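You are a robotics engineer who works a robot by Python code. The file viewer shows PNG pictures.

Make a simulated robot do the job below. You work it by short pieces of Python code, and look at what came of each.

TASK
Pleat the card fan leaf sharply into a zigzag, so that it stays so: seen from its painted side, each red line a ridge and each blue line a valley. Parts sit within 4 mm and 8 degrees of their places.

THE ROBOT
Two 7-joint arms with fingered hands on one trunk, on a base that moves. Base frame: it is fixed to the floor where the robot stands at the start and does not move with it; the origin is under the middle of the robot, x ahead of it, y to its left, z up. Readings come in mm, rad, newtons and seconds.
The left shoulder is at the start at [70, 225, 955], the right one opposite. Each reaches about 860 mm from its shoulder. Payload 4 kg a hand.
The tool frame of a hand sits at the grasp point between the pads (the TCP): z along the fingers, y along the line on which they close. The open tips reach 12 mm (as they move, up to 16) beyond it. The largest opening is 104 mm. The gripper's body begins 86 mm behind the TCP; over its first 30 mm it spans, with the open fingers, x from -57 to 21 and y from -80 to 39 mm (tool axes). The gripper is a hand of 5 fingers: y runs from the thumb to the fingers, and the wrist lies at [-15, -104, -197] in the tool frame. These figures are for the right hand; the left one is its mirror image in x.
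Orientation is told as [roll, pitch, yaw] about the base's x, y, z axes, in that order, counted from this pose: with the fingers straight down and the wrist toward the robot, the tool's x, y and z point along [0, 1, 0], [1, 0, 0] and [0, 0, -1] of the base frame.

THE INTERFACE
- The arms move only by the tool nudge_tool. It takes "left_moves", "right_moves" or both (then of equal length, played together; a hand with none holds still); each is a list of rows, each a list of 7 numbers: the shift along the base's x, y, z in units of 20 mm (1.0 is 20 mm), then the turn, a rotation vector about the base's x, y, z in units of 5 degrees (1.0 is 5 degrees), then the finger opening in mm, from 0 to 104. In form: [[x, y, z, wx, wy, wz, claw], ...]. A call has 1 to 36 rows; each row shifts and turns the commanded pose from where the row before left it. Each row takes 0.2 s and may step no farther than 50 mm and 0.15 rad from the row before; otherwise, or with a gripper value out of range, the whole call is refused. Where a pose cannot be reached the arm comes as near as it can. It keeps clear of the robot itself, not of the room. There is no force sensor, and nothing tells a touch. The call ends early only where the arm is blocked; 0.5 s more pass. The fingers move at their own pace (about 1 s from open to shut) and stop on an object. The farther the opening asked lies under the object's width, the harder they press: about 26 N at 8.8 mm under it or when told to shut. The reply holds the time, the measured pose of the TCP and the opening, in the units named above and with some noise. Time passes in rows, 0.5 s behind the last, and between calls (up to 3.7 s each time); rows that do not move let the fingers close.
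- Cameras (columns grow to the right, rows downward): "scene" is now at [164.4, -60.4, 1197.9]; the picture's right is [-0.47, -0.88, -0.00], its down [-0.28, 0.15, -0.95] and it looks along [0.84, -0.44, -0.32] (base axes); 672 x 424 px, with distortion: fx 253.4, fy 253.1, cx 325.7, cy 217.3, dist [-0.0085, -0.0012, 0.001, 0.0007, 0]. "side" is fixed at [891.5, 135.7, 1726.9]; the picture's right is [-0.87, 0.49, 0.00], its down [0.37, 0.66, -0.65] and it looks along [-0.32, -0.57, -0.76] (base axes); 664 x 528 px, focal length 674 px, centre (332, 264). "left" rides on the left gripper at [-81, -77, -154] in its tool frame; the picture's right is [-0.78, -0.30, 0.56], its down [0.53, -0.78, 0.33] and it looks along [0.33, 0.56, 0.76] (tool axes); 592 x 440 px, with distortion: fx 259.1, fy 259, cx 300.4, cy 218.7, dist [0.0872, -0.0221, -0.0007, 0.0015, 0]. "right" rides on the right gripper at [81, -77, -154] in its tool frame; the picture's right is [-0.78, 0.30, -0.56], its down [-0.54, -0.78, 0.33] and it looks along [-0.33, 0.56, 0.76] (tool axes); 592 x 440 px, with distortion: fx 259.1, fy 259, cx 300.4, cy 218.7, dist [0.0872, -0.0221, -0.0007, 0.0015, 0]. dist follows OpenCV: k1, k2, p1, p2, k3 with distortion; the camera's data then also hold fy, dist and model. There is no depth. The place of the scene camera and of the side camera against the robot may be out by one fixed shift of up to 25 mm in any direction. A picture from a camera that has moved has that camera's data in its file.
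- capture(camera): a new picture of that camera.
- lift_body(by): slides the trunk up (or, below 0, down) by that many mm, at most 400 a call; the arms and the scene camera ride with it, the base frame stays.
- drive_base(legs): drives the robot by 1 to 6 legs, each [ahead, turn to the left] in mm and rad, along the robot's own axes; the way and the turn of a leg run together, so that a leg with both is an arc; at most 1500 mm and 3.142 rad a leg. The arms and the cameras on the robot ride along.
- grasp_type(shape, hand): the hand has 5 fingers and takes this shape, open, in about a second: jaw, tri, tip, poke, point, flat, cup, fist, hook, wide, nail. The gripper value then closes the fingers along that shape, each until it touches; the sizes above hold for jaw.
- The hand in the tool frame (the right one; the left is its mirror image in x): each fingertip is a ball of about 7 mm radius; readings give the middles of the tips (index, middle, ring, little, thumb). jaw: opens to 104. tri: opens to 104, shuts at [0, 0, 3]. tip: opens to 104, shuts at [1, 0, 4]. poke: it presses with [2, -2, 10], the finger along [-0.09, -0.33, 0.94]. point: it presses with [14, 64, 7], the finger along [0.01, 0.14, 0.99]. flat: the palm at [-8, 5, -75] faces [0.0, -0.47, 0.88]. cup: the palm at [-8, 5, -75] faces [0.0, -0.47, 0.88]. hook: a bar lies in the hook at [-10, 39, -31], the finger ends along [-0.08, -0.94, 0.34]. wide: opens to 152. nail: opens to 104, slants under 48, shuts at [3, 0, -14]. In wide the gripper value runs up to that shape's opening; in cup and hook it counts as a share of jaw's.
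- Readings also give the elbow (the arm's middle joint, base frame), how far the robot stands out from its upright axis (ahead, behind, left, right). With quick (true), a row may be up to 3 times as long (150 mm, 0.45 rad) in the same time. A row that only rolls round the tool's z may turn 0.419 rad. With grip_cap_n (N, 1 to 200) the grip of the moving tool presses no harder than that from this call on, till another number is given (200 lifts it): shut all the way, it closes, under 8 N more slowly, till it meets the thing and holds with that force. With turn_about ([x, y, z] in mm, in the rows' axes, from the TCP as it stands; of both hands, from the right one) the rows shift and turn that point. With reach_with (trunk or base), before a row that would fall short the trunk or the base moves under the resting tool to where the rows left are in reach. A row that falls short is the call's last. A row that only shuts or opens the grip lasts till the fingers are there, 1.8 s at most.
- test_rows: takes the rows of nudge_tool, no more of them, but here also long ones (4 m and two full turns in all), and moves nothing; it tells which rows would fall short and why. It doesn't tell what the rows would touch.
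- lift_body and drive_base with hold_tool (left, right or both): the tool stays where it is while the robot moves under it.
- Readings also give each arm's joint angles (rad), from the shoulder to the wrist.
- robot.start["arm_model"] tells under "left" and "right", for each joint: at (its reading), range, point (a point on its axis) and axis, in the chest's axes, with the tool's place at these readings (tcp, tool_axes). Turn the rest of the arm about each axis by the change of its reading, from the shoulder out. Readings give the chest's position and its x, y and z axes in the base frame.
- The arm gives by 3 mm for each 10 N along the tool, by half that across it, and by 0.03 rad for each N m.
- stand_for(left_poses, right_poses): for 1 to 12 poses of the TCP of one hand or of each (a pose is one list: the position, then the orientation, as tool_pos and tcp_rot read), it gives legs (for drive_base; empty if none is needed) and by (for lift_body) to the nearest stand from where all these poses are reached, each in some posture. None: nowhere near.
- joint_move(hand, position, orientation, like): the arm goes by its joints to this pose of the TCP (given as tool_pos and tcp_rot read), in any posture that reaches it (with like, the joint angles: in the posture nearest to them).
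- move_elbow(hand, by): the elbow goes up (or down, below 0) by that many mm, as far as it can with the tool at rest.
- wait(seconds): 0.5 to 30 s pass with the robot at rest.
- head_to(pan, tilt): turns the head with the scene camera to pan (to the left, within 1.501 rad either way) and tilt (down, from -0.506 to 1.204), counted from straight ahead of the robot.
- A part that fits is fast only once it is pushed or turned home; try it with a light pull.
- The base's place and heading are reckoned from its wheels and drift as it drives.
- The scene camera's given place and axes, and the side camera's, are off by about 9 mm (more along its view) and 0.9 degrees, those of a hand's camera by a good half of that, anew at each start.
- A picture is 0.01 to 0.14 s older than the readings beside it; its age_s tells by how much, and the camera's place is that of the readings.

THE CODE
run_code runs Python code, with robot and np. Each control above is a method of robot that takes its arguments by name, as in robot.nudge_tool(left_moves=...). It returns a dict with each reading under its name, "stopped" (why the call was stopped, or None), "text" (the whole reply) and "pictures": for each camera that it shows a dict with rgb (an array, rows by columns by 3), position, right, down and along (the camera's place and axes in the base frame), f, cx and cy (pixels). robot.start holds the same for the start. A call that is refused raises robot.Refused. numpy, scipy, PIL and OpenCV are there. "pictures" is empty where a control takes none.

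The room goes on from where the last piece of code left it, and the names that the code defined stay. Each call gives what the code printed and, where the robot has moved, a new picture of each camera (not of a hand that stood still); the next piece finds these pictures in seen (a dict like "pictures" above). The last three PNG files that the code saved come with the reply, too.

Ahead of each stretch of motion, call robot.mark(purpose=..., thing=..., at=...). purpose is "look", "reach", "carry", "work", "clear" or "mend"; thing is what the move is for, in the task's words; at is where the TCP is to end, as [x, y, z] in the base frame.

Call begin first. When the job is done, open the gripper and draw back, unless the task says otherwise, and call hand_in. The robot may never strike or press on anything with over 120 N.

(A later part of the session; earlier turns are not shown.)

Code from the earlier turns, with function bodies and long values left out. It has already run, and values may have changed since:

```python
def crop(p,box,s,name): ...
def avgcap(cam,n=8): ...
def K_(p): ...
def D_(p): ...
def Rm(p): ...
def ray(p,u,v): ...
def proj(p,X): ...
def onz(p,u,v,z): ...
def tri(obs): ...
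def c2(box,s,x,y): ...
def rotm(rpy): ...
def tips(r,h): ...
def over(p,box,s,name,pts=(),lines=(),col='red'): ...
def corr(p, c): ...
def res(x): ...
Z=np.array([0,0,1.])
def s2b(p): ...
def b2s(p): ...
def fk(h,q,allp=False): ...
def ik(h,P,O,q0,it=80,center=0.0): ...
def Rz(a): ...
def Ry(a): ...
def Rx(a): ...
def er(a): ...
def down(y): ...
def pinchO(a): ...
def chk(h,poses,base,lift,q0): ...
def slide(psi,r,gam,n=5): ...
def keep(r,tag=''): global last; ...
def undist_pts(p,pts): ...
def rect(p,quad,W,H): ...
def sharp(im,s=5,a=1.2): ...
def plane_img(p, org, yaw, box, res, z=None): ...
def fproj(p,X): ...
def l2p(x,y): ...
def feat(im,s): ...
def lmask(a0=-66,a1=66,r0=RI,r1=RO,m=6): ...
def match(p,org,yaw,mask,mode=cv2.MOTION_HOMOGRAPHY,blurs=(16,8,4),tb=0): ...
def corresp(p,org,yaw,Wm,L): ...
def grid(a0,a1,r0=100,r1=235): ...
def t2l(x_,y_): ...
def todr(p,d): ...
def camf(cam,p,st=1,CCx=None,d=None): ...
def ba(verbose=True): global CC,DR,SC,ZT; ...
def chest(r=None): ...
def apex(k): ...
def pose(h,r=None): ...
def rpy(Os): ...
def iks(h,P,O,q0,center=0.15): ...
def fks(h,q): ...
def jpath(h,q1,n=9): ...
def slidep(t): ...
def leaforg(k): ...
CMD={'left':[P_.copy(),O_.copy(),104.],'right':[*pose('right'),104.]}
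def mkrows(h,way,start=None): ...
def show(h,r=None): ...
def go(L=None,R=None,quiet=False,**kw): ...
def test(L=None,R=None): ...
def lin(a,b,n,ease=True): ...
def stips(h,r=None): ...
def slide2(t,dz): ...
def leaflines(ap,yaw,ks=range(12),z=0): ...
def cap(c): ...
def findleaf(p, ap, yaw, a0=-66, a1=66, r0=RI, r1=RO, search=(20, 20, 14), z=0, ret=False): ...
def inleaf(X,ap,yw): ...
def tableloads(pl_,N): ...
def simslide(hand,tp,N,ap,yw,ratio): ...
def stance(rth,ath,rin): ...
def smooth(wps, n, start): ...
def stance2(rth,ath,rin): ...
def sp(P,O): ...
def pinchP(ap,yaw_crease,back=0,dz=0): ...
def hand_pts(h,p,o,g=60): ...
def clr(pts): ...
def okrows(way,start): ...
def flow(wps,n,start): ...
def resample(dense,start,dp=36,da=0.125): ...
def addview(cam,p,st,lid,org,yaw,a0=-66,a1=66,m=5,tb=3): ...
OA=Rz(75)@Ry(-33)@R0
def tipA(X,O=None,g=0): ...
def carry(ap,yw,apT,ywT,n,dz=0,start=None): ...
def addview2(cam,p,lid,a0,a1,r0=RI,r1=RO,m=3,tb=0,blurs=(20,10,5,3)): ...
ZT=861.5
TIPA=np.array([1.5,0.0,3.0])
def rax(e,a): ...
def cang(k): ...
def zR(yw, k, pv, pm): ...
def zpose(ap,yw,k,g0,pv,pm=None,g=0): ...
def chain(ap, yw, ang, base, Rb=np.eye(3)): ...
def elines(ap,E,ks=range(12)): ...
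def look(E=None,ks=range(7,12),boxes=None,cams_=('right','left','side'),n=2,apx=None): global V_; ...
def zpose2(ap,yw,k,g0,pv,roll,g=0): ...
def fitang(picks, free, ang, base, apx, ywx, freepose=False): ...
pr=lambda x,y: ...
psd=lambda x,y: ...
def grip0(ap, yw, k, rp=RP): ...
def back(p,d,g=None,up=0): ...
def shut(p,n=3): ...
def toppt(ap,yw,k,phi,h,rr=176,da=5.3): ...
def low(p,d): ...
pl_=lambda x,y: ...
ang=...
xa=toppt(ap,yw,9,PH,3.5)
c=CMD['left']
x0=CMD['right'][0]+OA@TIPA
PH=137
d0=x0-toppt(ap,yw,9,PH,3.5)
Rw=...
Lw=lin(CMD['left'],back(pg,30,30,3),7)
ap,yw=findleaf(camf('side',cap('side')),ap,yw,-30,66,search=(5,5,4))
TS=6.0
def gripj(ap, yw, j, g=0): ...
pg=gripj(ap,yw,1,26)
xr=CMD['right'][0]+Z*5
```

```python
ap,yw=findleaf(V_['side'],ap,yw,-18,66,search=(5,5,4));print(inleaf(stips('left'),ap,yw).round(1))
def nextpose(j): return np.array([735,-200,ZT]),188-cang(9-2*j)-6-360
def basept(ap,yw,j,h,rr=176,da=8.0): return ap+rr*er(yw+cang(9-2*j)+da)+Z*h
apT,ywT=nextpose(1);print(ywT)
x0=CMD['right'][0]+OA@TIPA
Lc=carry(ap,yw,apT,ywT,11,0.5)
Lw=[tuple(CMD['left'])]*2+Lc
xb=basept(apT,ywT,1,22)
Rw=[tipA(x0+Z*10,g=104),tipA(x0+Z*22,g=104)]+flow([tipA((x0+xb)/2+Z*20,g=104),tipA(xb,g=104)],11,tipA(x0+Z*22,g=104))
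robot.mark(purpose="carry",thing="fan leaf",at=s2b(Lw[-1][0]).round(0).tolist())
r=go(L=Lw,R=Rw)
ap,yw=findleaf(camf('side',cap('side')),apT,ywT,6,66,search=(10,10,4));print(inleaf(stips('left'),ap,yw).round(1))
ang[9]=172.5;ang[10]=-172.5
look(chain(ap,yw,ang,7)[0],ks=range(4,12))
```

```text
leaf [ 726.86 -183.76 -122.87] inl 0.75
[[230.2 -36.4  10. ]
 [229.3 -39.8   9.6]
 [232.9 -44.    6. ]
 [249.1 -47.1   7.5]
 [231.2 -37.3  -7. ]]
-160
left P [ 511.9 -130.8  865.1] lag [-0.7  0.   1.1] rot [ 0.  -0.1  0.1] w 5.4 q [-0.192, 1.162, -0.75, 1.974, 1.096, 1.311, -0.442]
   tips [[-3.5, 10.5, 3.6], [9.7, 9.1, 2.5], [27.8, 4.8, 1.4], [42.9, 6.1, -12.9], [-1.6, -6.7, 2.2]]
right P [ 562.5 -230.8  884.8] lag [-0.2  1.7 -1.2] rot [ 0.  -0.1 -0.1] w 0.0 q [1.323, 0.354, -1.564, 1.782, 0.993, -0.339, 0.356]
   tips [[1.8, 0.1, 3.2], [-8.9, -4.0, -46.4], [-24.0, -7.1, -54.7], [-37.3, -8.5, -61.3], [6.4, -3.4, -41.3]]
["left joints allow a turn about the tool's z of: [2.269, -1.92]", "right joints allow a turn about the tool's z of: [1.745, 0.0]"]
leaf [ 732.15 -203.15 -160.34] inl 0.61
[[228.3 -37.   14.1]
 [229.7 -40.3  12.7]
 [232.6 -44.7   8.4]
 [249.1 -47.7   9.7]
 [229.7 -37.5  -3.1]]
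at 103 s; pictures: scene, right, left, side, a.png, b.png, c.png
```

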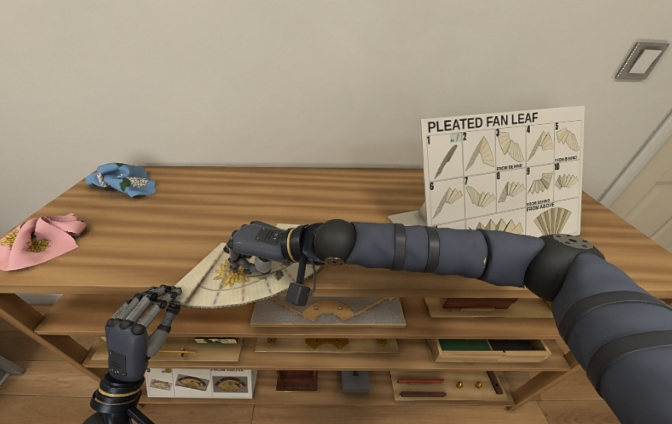

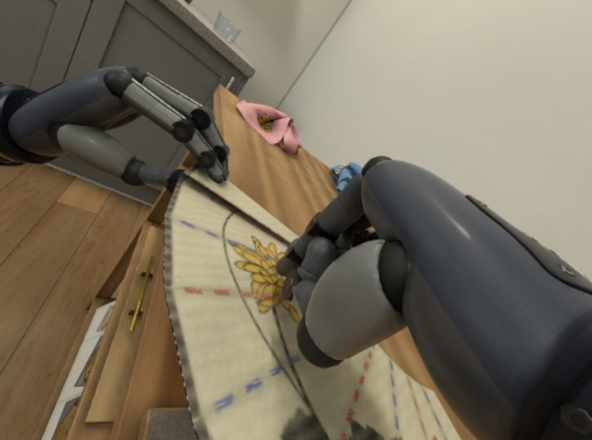

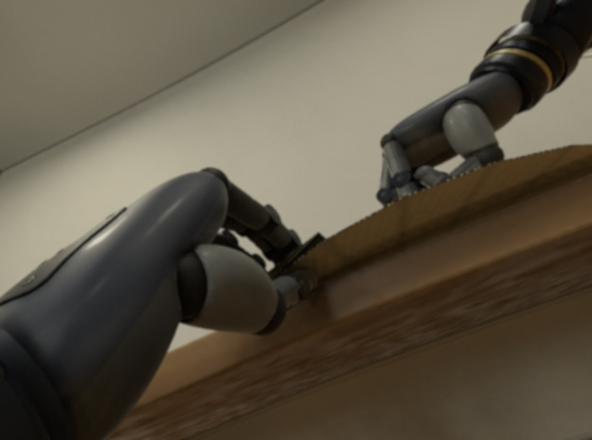

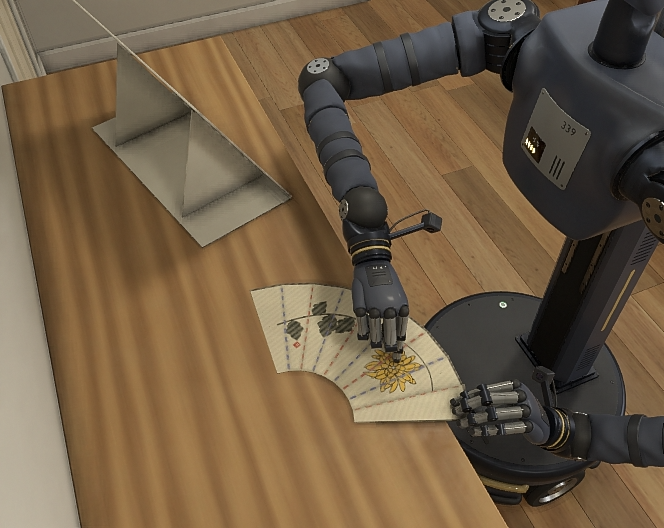

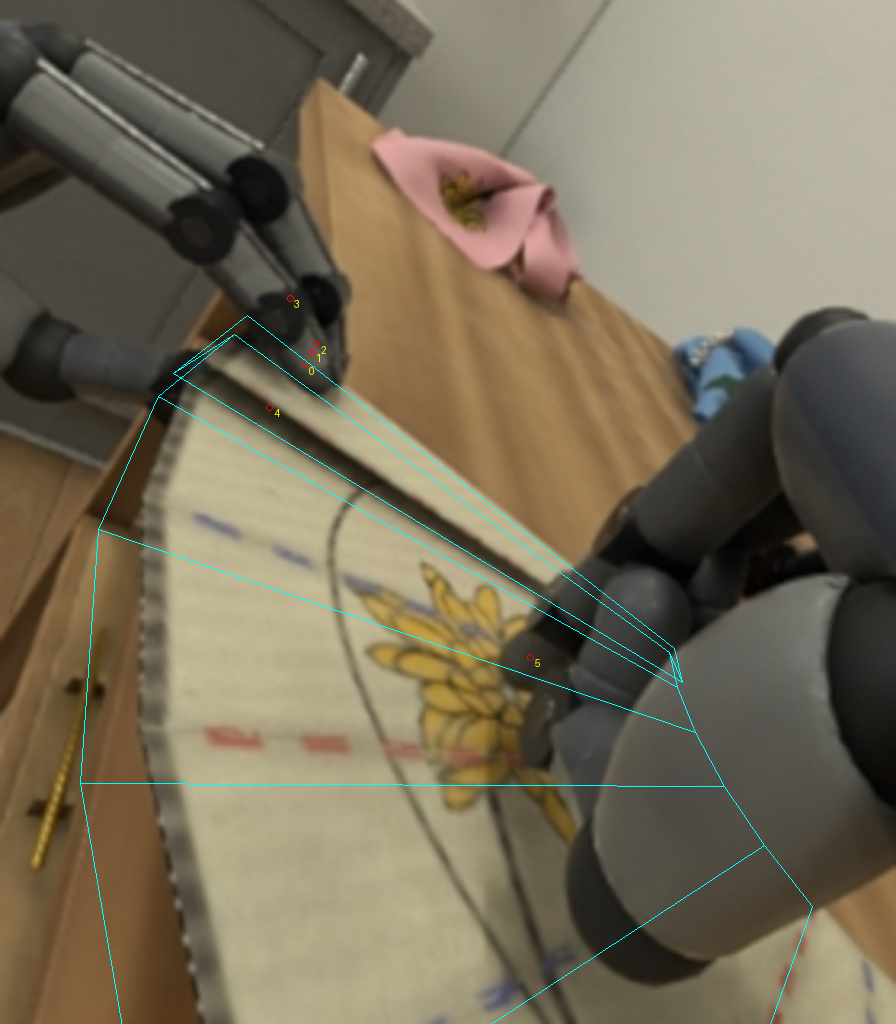

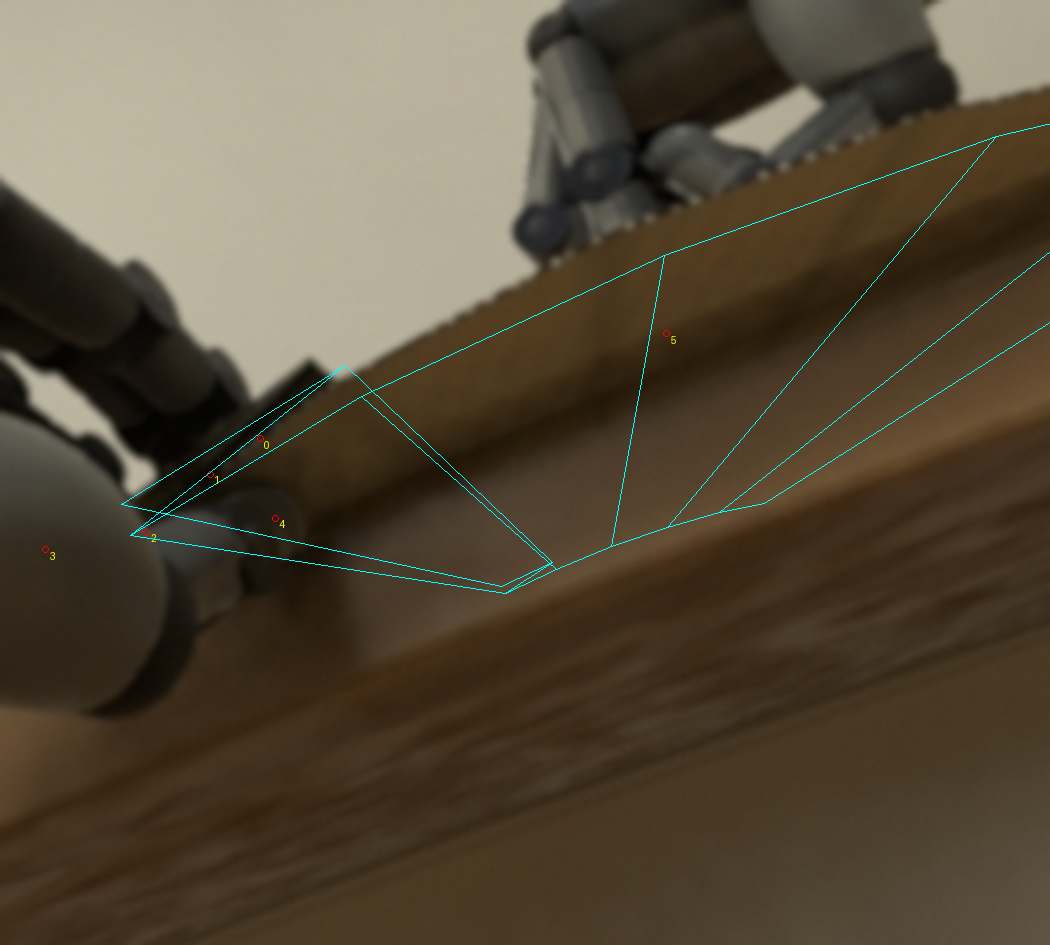

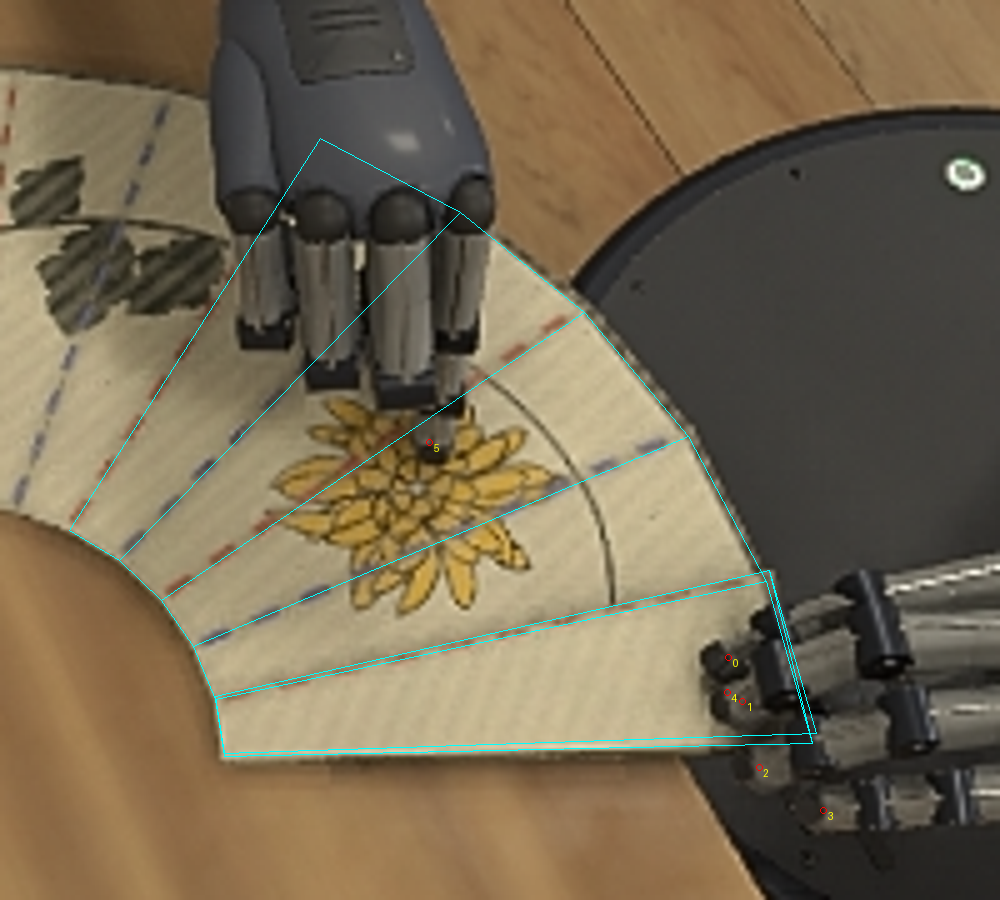

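```python
def holdbase(j):
    global ap,yw
    xb=basept(ap+np.array([2,1,0]),yw-0.5,j,0,da=8.2)
    robot.mark(purpose="reach",thing="next panel of the fan leaf",at=s2b(tipA(xb+Z*2)[0]).round(0).tolist())
    go(R=[tipA(xb+Z*h,g=104) for h in (13,7,3.5,1.5)])
    ap,yw=findleaf(camf('side',cap('side')),ap,yw,cang(10-2*j),66,search=(5,5,2))
    print(inleaf(stips('left'),ap,yw).round(1),inleaf(stips('right'),ap,yw)[0].round(1))
def stackang(j,pv=0,pm=None):
    a=np.zeros(11)
    for i in range(j): a[9-2*i]=172.5;a[10-2*i]=-172.5
    if j<5: a[9-2*j]=pv;a[10-2*j]=-(pv if pm is None else pm)
    return a
holdbase(1)
G1=(CMD['left'][0].copy(),CMD['left'][1].copy());apG,ywG=ap.copy(),yw
way=[zpose2(ap,yw,7,G1,p,ro) for p,ro in ((6,0),(14,1),(24,2),(35,4),(47,5),(59,6),(70,6))]
robot.mark(purpose="work",thing="second pleat of the fan leaf",at=s2b(zpose(ap,yw,7,G1,140)[0]).round(0).tolist())
r=go(L=way)
ap,yw=findleaf(camf('side',cap('side')),ap,yw,cang(7),66,search=(5,5,2))
look(chain(ap,yw,stackang(1,70),7)[0],ks=range(4,12))
```

```text
right P [ 559.7 -231.9  867.3] lag [-1.8  0.9  1.8] rot [ 0.3 -0.1  0. ] w 0.0 q [1.279, 0.353, -1.569, 1.77, 0.958, -0.318, 0.346]
   tips [[1.8, 0.1, 3.2], [-8.9, -4.0, -46.4], [-24.0, -7.1, -54.7], [-37.3, -8.5, -61.3], [6.4, -3.4, -41.3]]
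["right joints allow a turn about the tool's z of: [1.571, 0.0]"]
leaf [ 732.73 -201.38 -160.53] inl 0.6
[[228.1 -36.7  12.4]
 [229.3 -39.9  12.5]
 [232.5 -44.    8.4]
 [248.9 -47.    9.7]
 [230.7 -37.   -3.9]] [176.6 -10.3   3.2]
left P [ 508.5 -161.   909.5] lag [-1.3  0.8  0.9] rot [-0.   0.1 -0.3] w 5.5 q [-0.225, 1.203, -0.724, 2.354, 1.52, 1.204, -0.857]
   tips [[-5.6, 7.3, 3.0], [11.4, 11.2, 2.7], [27.1, 3.2, -0.5], [42.9, 6.1, -12.9], [1.7, -8.5, 1.7]]
["left joints allow a turn about the tool's z of: [2.269, -1.047]"]
leaf [ 732.66 -199.19 -159.85] inl 0.53
at 107 s; pictures: scene, right, left, side, a.png, b.png, c.png
```

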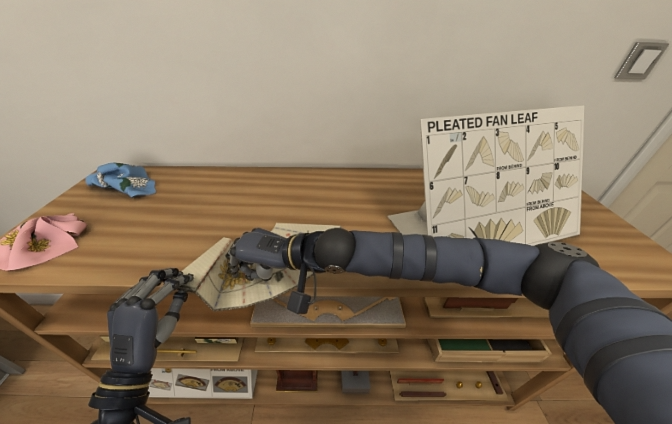

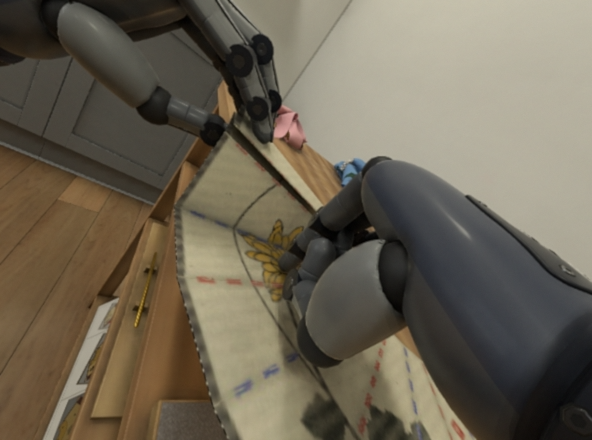

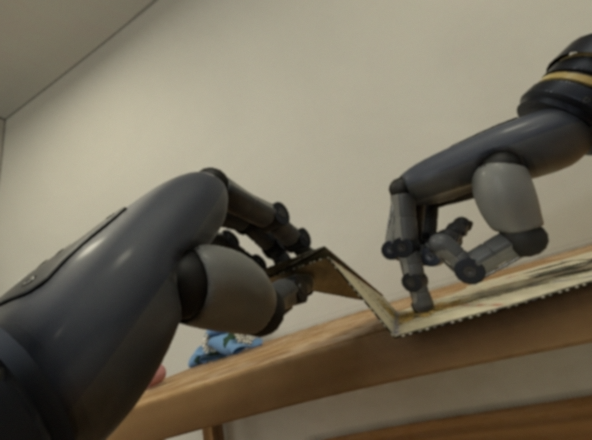

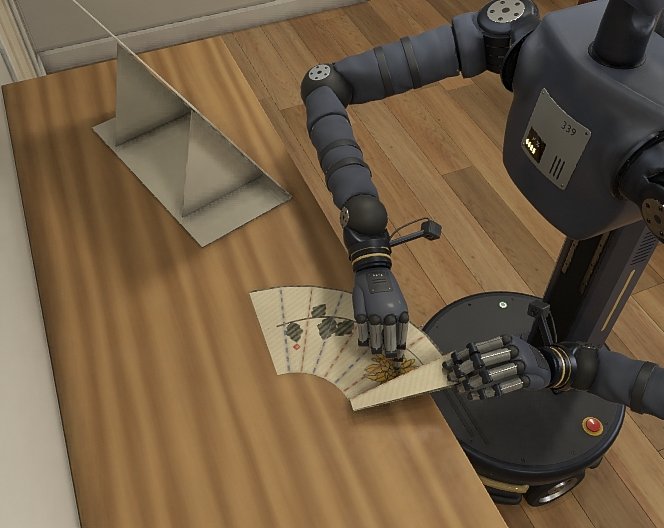

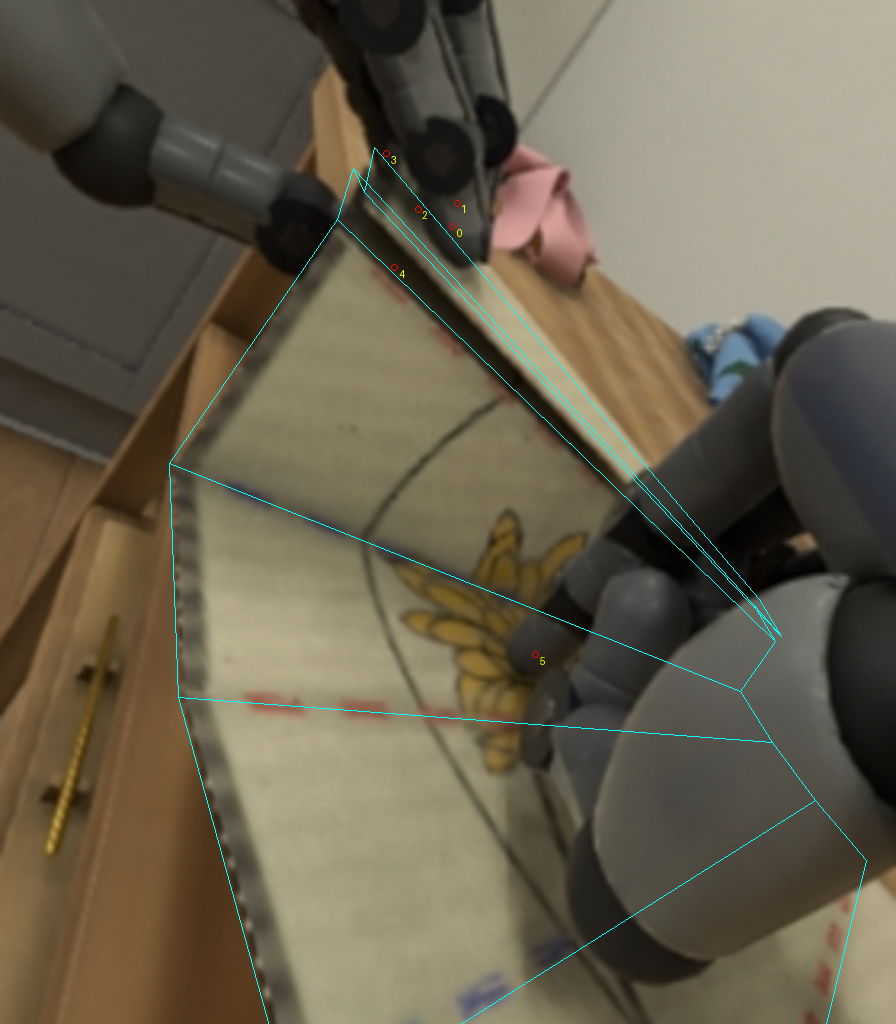

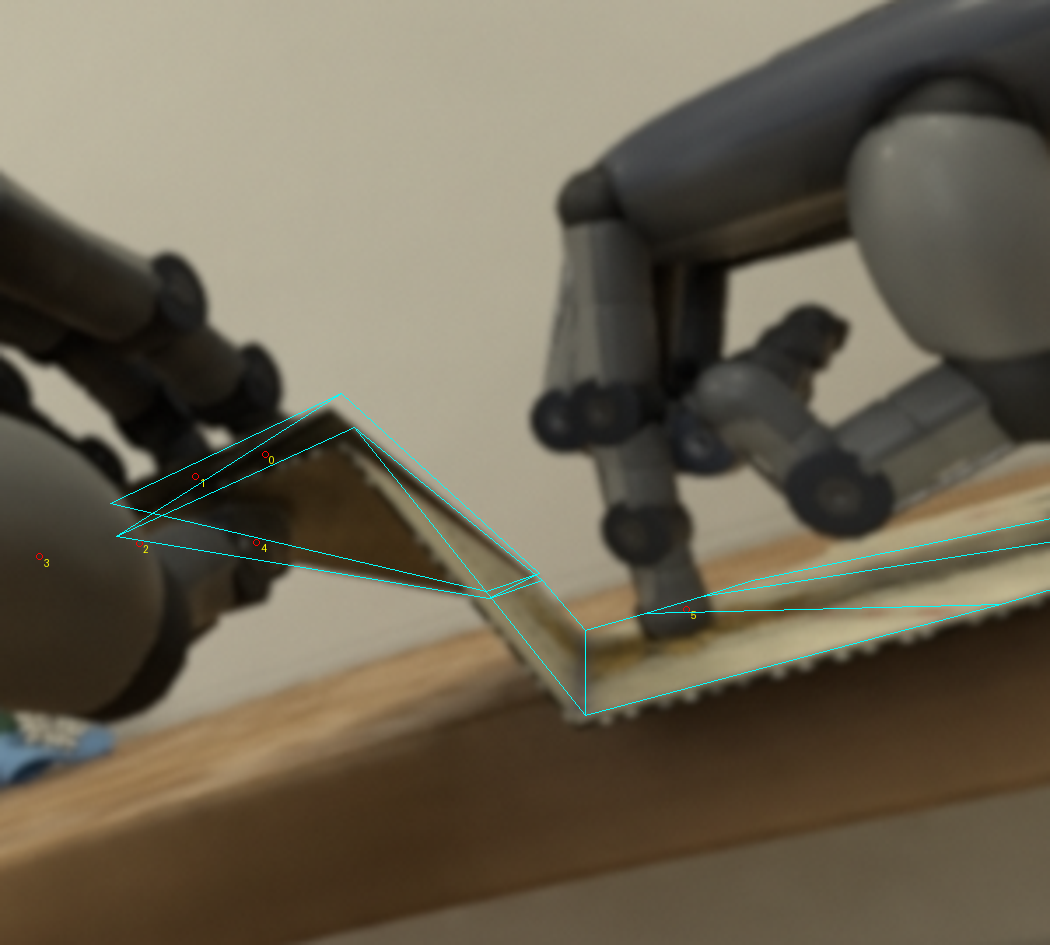

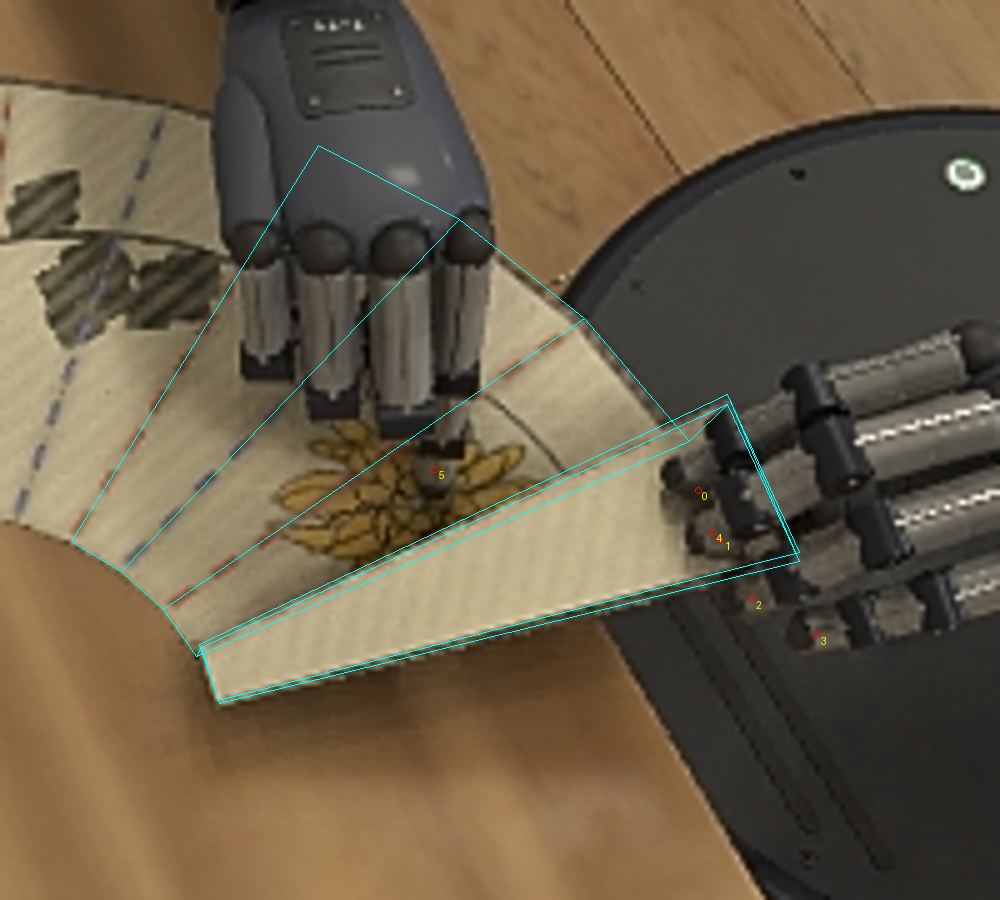

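```python
def regrip(G,ap0,yw0,ap,yw): return (ap+Rz(yw-yw0)@(G[0]-ap0),Rz(yw-yw0)@G[1])
def lockover(j,G,first=((80,6,0),(91,6,0),(101,6,0),(110,6,1),(118,6,2)),hA=46):
    global ap,yw
    k=9-2*j;tA=er(yw+cang(k)+96);x0=CMD['right'][0]+OA@TIPA
    seq=list(first)+[(122,5,2.5),(129,4,2),(136,2,1.5),(142,0,0.5)]
    Lw=[low(zpose2(ap,yw,k,G,p,ro),d) for p,ro,d in seq]
    Rw=[tipA(x0,g=104)]*len(first)+[tipA(x0+Z*h+tA*s_,g=104) for h,s_ in ((9,5),(20,13),(34,16),(hA,12))]
    go(L=Lw,R=Rw)
    ap,yw=findleaf(camf('side',cap('side')),ap,yw+1,cang(k-1) if k>1 else 54,66,search=(5,5,4))
    print(inleaf(stips('left'),ap,yw).round(1))
lockover(1,regrip(G1,apG,ywG,ap,yw))
look(chain(ap,yw,stackang(1,135,138),7)[0],ks=range(4,12))
```

```text
left P [ 502.9 -217.1  893.7] lag [-1.5 -0.6  0.6] rot [ 0.2 -0.  -0.1] w 4.0 q [-0.155, 0.796, -0.852, 2.279, 1.356, 1.211, -1.314]
   tips [[-10.7, 7.8, 3.8], [9.5, 9.4, 3.2], [26.8, 1.1, -2.2], [42.9, 6.1, -12.9], [-3.6, -7.6, 2.4]]
right P [ 562.8 -244.5  910.6] lag [-0.4  0.1 -0.9] rot [ 0.1 -0.  -0.2] w 0.0 q [1.388, 0.394, -1.562, 1.826, 1.066, -0.349, 0.347]
   tips [[2.6, -1.0, 2.5], [-8.9, -4.0, -46.4], [-24.0, -7.1, -54.7], [-37.3, -8.5, -61.3], [6.4, -3.4, -41.3]]
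["left joints allow a turn about the tool's z of: [1.222, -1.92]", "right joints allow a turn about the tool's z of: [1.92, 0.0]"]
leaf [ 734.48 -204.95 -160.11] inl 0.52
[[227.1 -14.2  39.5]
 [228.  -19.3  41.1]
 [236.2 -23.4  33.5]
 [248.8 -26.7  39.8]
 [230.4 -16.   24.4]]
at 109 s; pictures: scene, right, left, side, a.png, b.png, c.png
```

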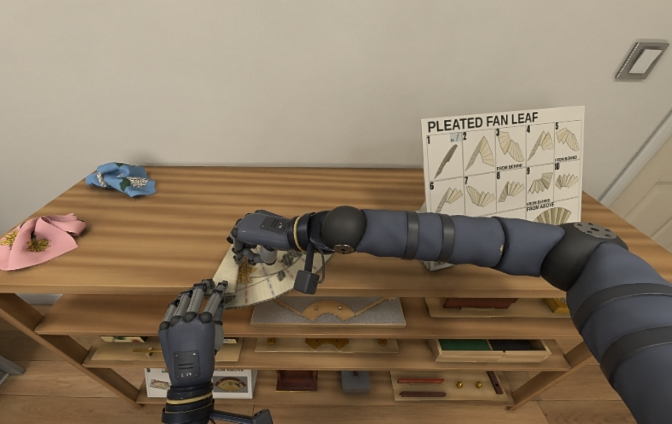

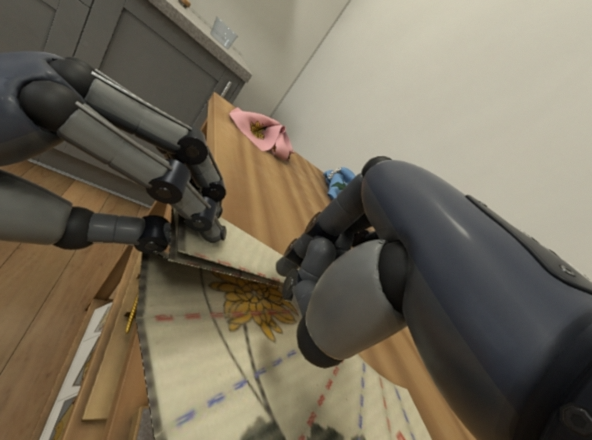

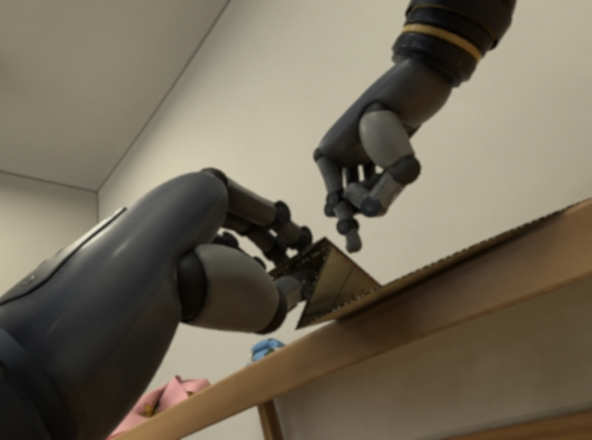

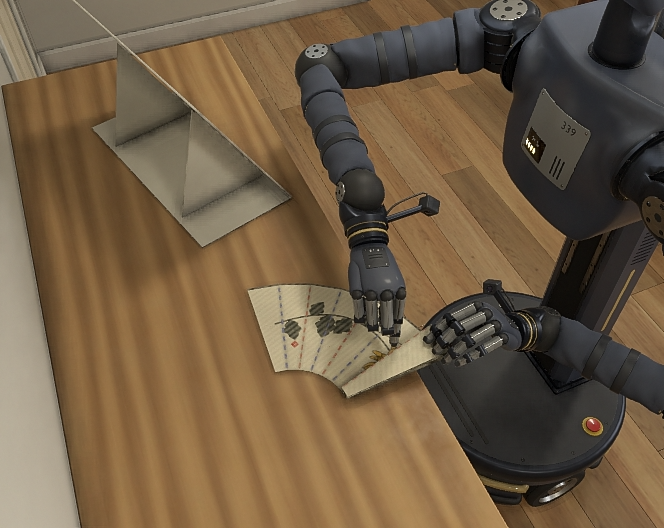

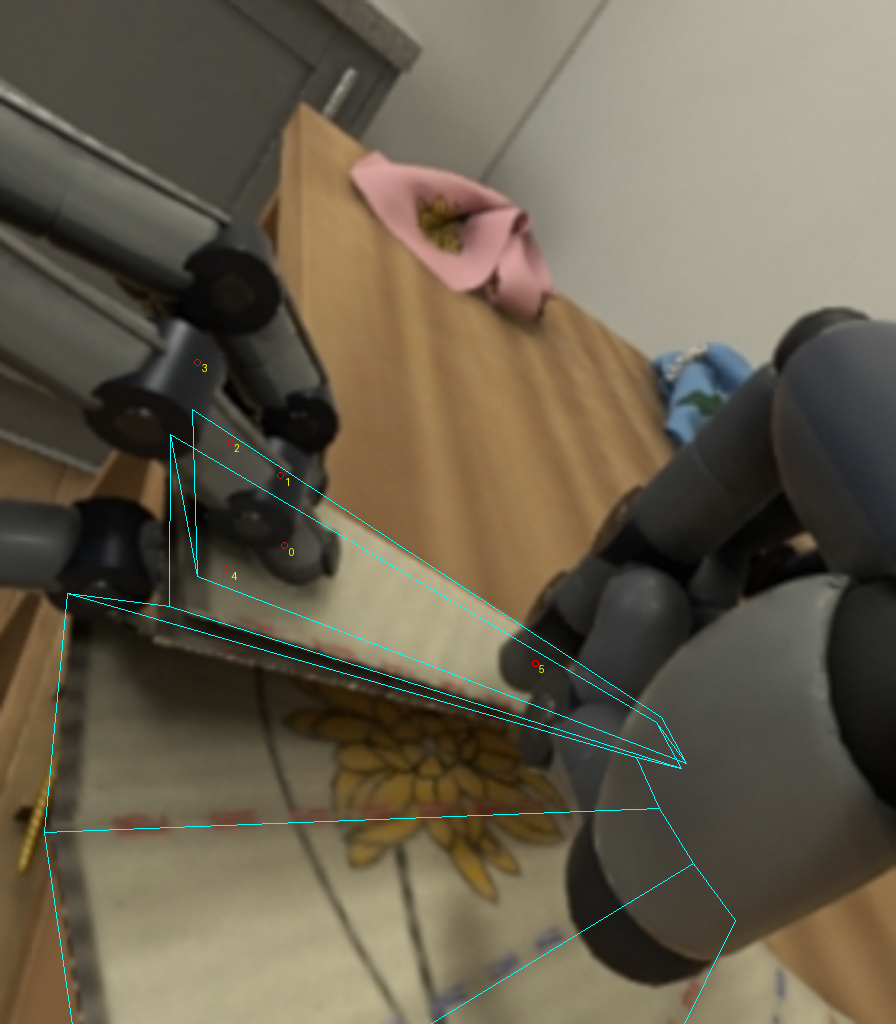

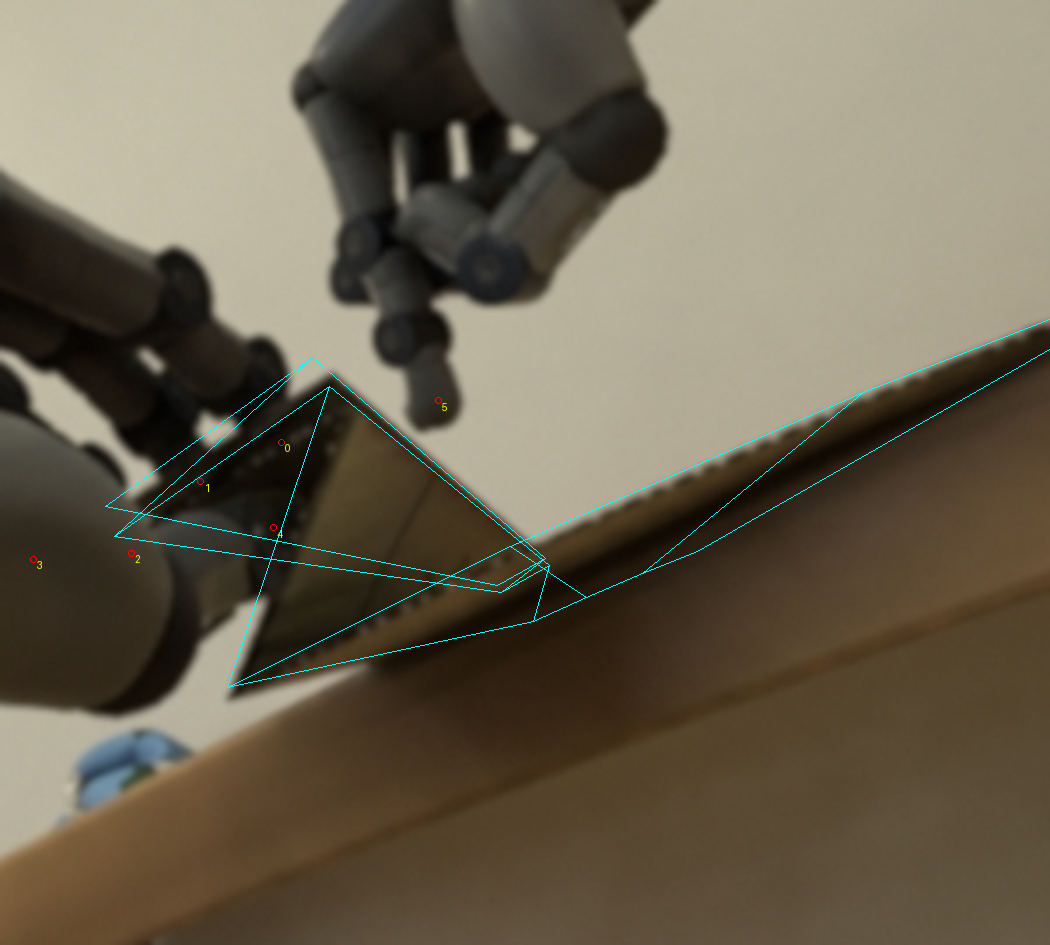

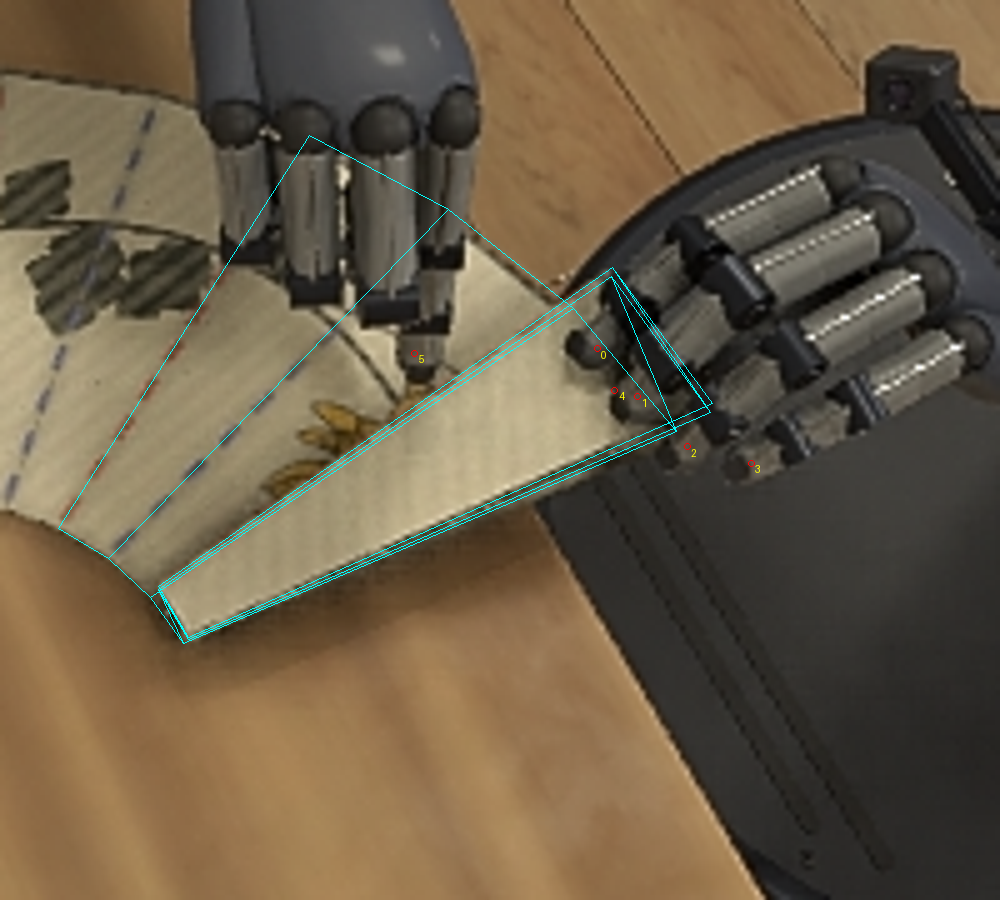

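```python
def topj(ap,yw,j,phi,h,rr=176,da=5.4,pm=None):
    E,Rs=chain(ap,yw,stackang(j,phi,pm),9-2*j)
    return ap+Rs[11]@(rr*er(cang(10)-da))+Z*h
def takeover(j,PH,dz=-1.5,pm=None):
    xa=topj(ap,yw,j,PH,3.5+dz,pm=pm);x0=CMD['right'][0]+OA@TIPA;print('top',inleaf(xa,ap,yw).round(1))
    robot.mark(purpose="work",thing="pleat %d of the fan leaf"%(j+1),at=s2b(tipA(topj(ap,yw,j,172.5,1))[0]).round(0).tolist())
    c=CMD['left']
    Rw=flow([tipA(np.r_[xa[:2]*0.85+x0[:2]*0.15,max(x0[2]-2,xa[2]+10)],g=104),tipA(xa,g=104)],5,CMD['right'])
    Lw=[tuple(c)]*(len(Rw)+1)+[back(c,0,6*j+12,3),back(c,4,6*j+14,4),back(c,16,6*j+16,4),back(c,33,6*j+22,3)]
    go(L=Lw,R=Rw)
takeover(1,141,pm=144)
ap,yw=findleaf(camf('side',cap('side')),ap,yw,cang(6),66,search=(5,5,4))
look(chain(ap,yw,stackang(1,141,144),7)[0],ks=range(4,12),boxes={'left':((250,150,550,350),3.5)})
```

```text
top [[173.9 -14.2  29. ]]
left P [ 471.9 -220.   901.3] lag [-0.2 -0.9  0.9] rot [ 0.2  0.1 -0.1] w 29.1 q [-0.234, 0.82, -0.878, 2.351, 1.292, 1.248, -1.344]
   tips [[-6.8, 21.3, 3.9], [11.8, 19.4, 3.4], [27.5, 18.4, -0.5], [41.1, 23.7, -12.1], [1.2, -23.4, 2.5]]
right P [ 561.4 -224.   892.9] lag [-1.   0.1 -0.1] rot [ 0.1 -0.  -0.2] w 0.0 q [1.33, 0.332, -1.55, 1.773, 0.995, -0.358, 0.363]
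   tips [[2.5, -3.1, 1.6], [-8.9, -4.0, -46.4], [-24.0, -7.1, -54.7], [-37.3, -8.5, -61.3], [6.4, -3.4, -41.3]]
["left joints allow a turn about the tool's z of: [0.873, -1.396]", "right joints allow a turn about the tool's z of: [1.745, 0.0]"]
leaf [ 716.96 -178.14 -163.53] inl 0.28
at 112 s; pictures: scene, right, left, side, a.png, b.png, c.png
```

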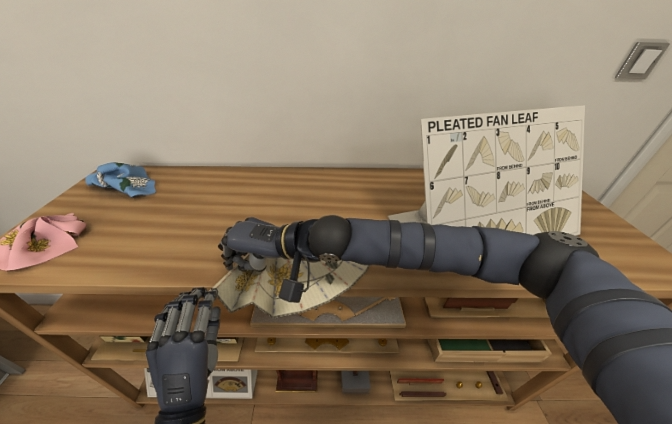

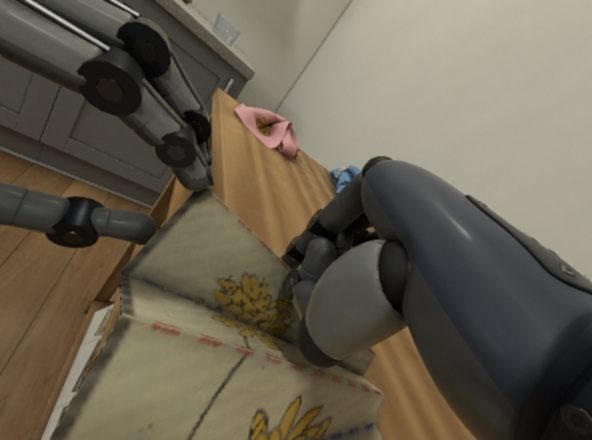

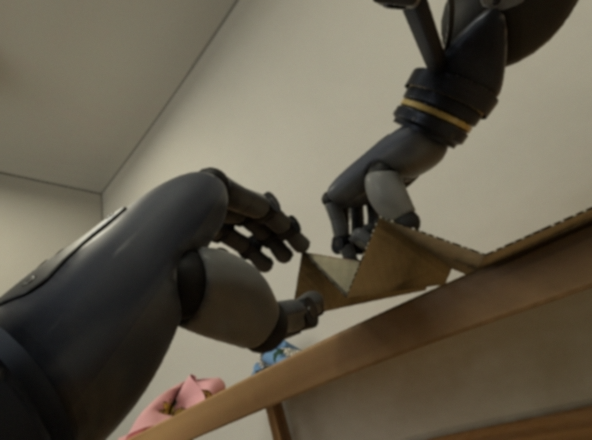

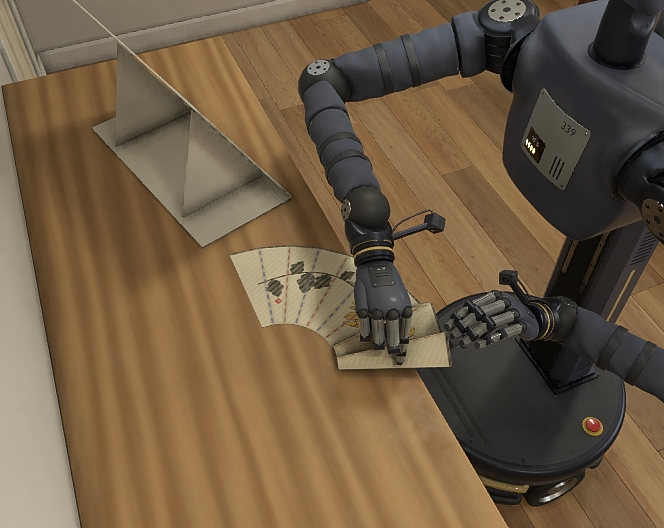

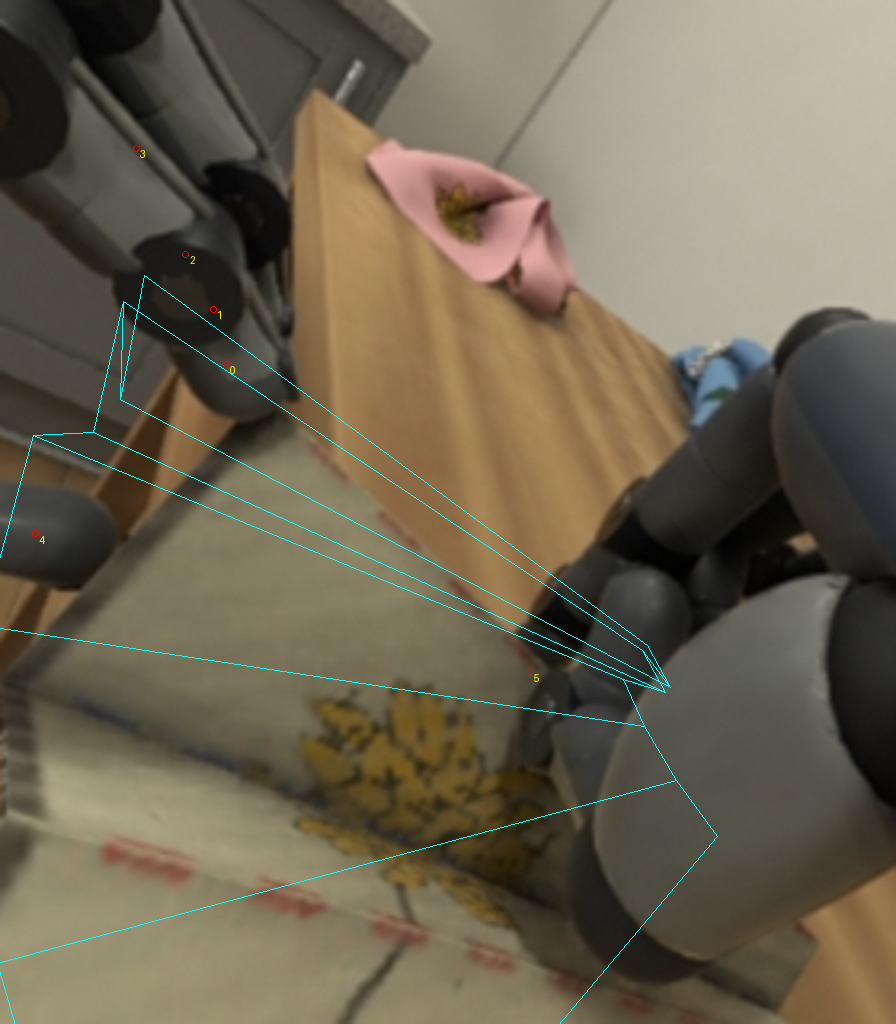

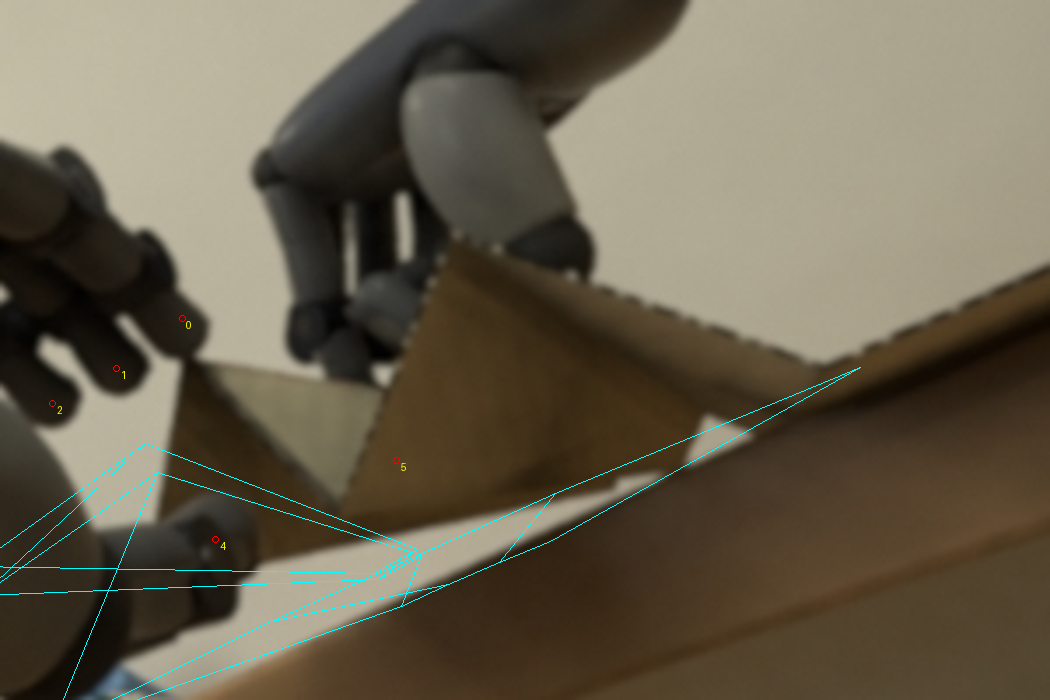

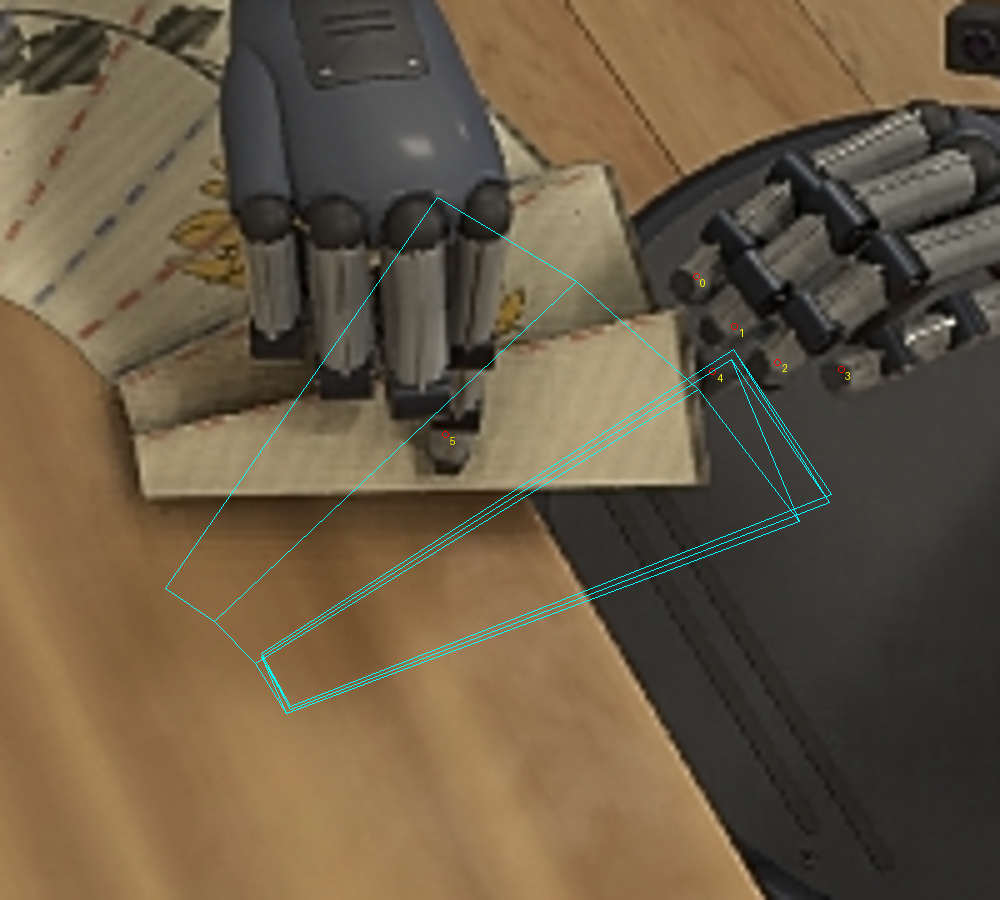

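```python
ap,yw=findleaf(V_['side'],np.array([735,-265,ZT]),-163,6,66,search=(35,35,14))
a_=np.zeros(11);a_[7:]=[82,-85,112,-112]
print(inleaf(stips('right'),ap,yw)[0])
look(chain(ap,yw,a_,7)[0],ks=range(4,12),boxes={'left':((270,170,570,350),4),'right':((40,160,400,440),3),'side':((220,235,470,385),4.5)},n=4)
```

```text
leaf [ 719.02 -288.59 -155.79] inl 0.65
[172.62989097 -45.83714571  28.36622402]
at 112 s; pictures: a.png, b.png, c.png
```

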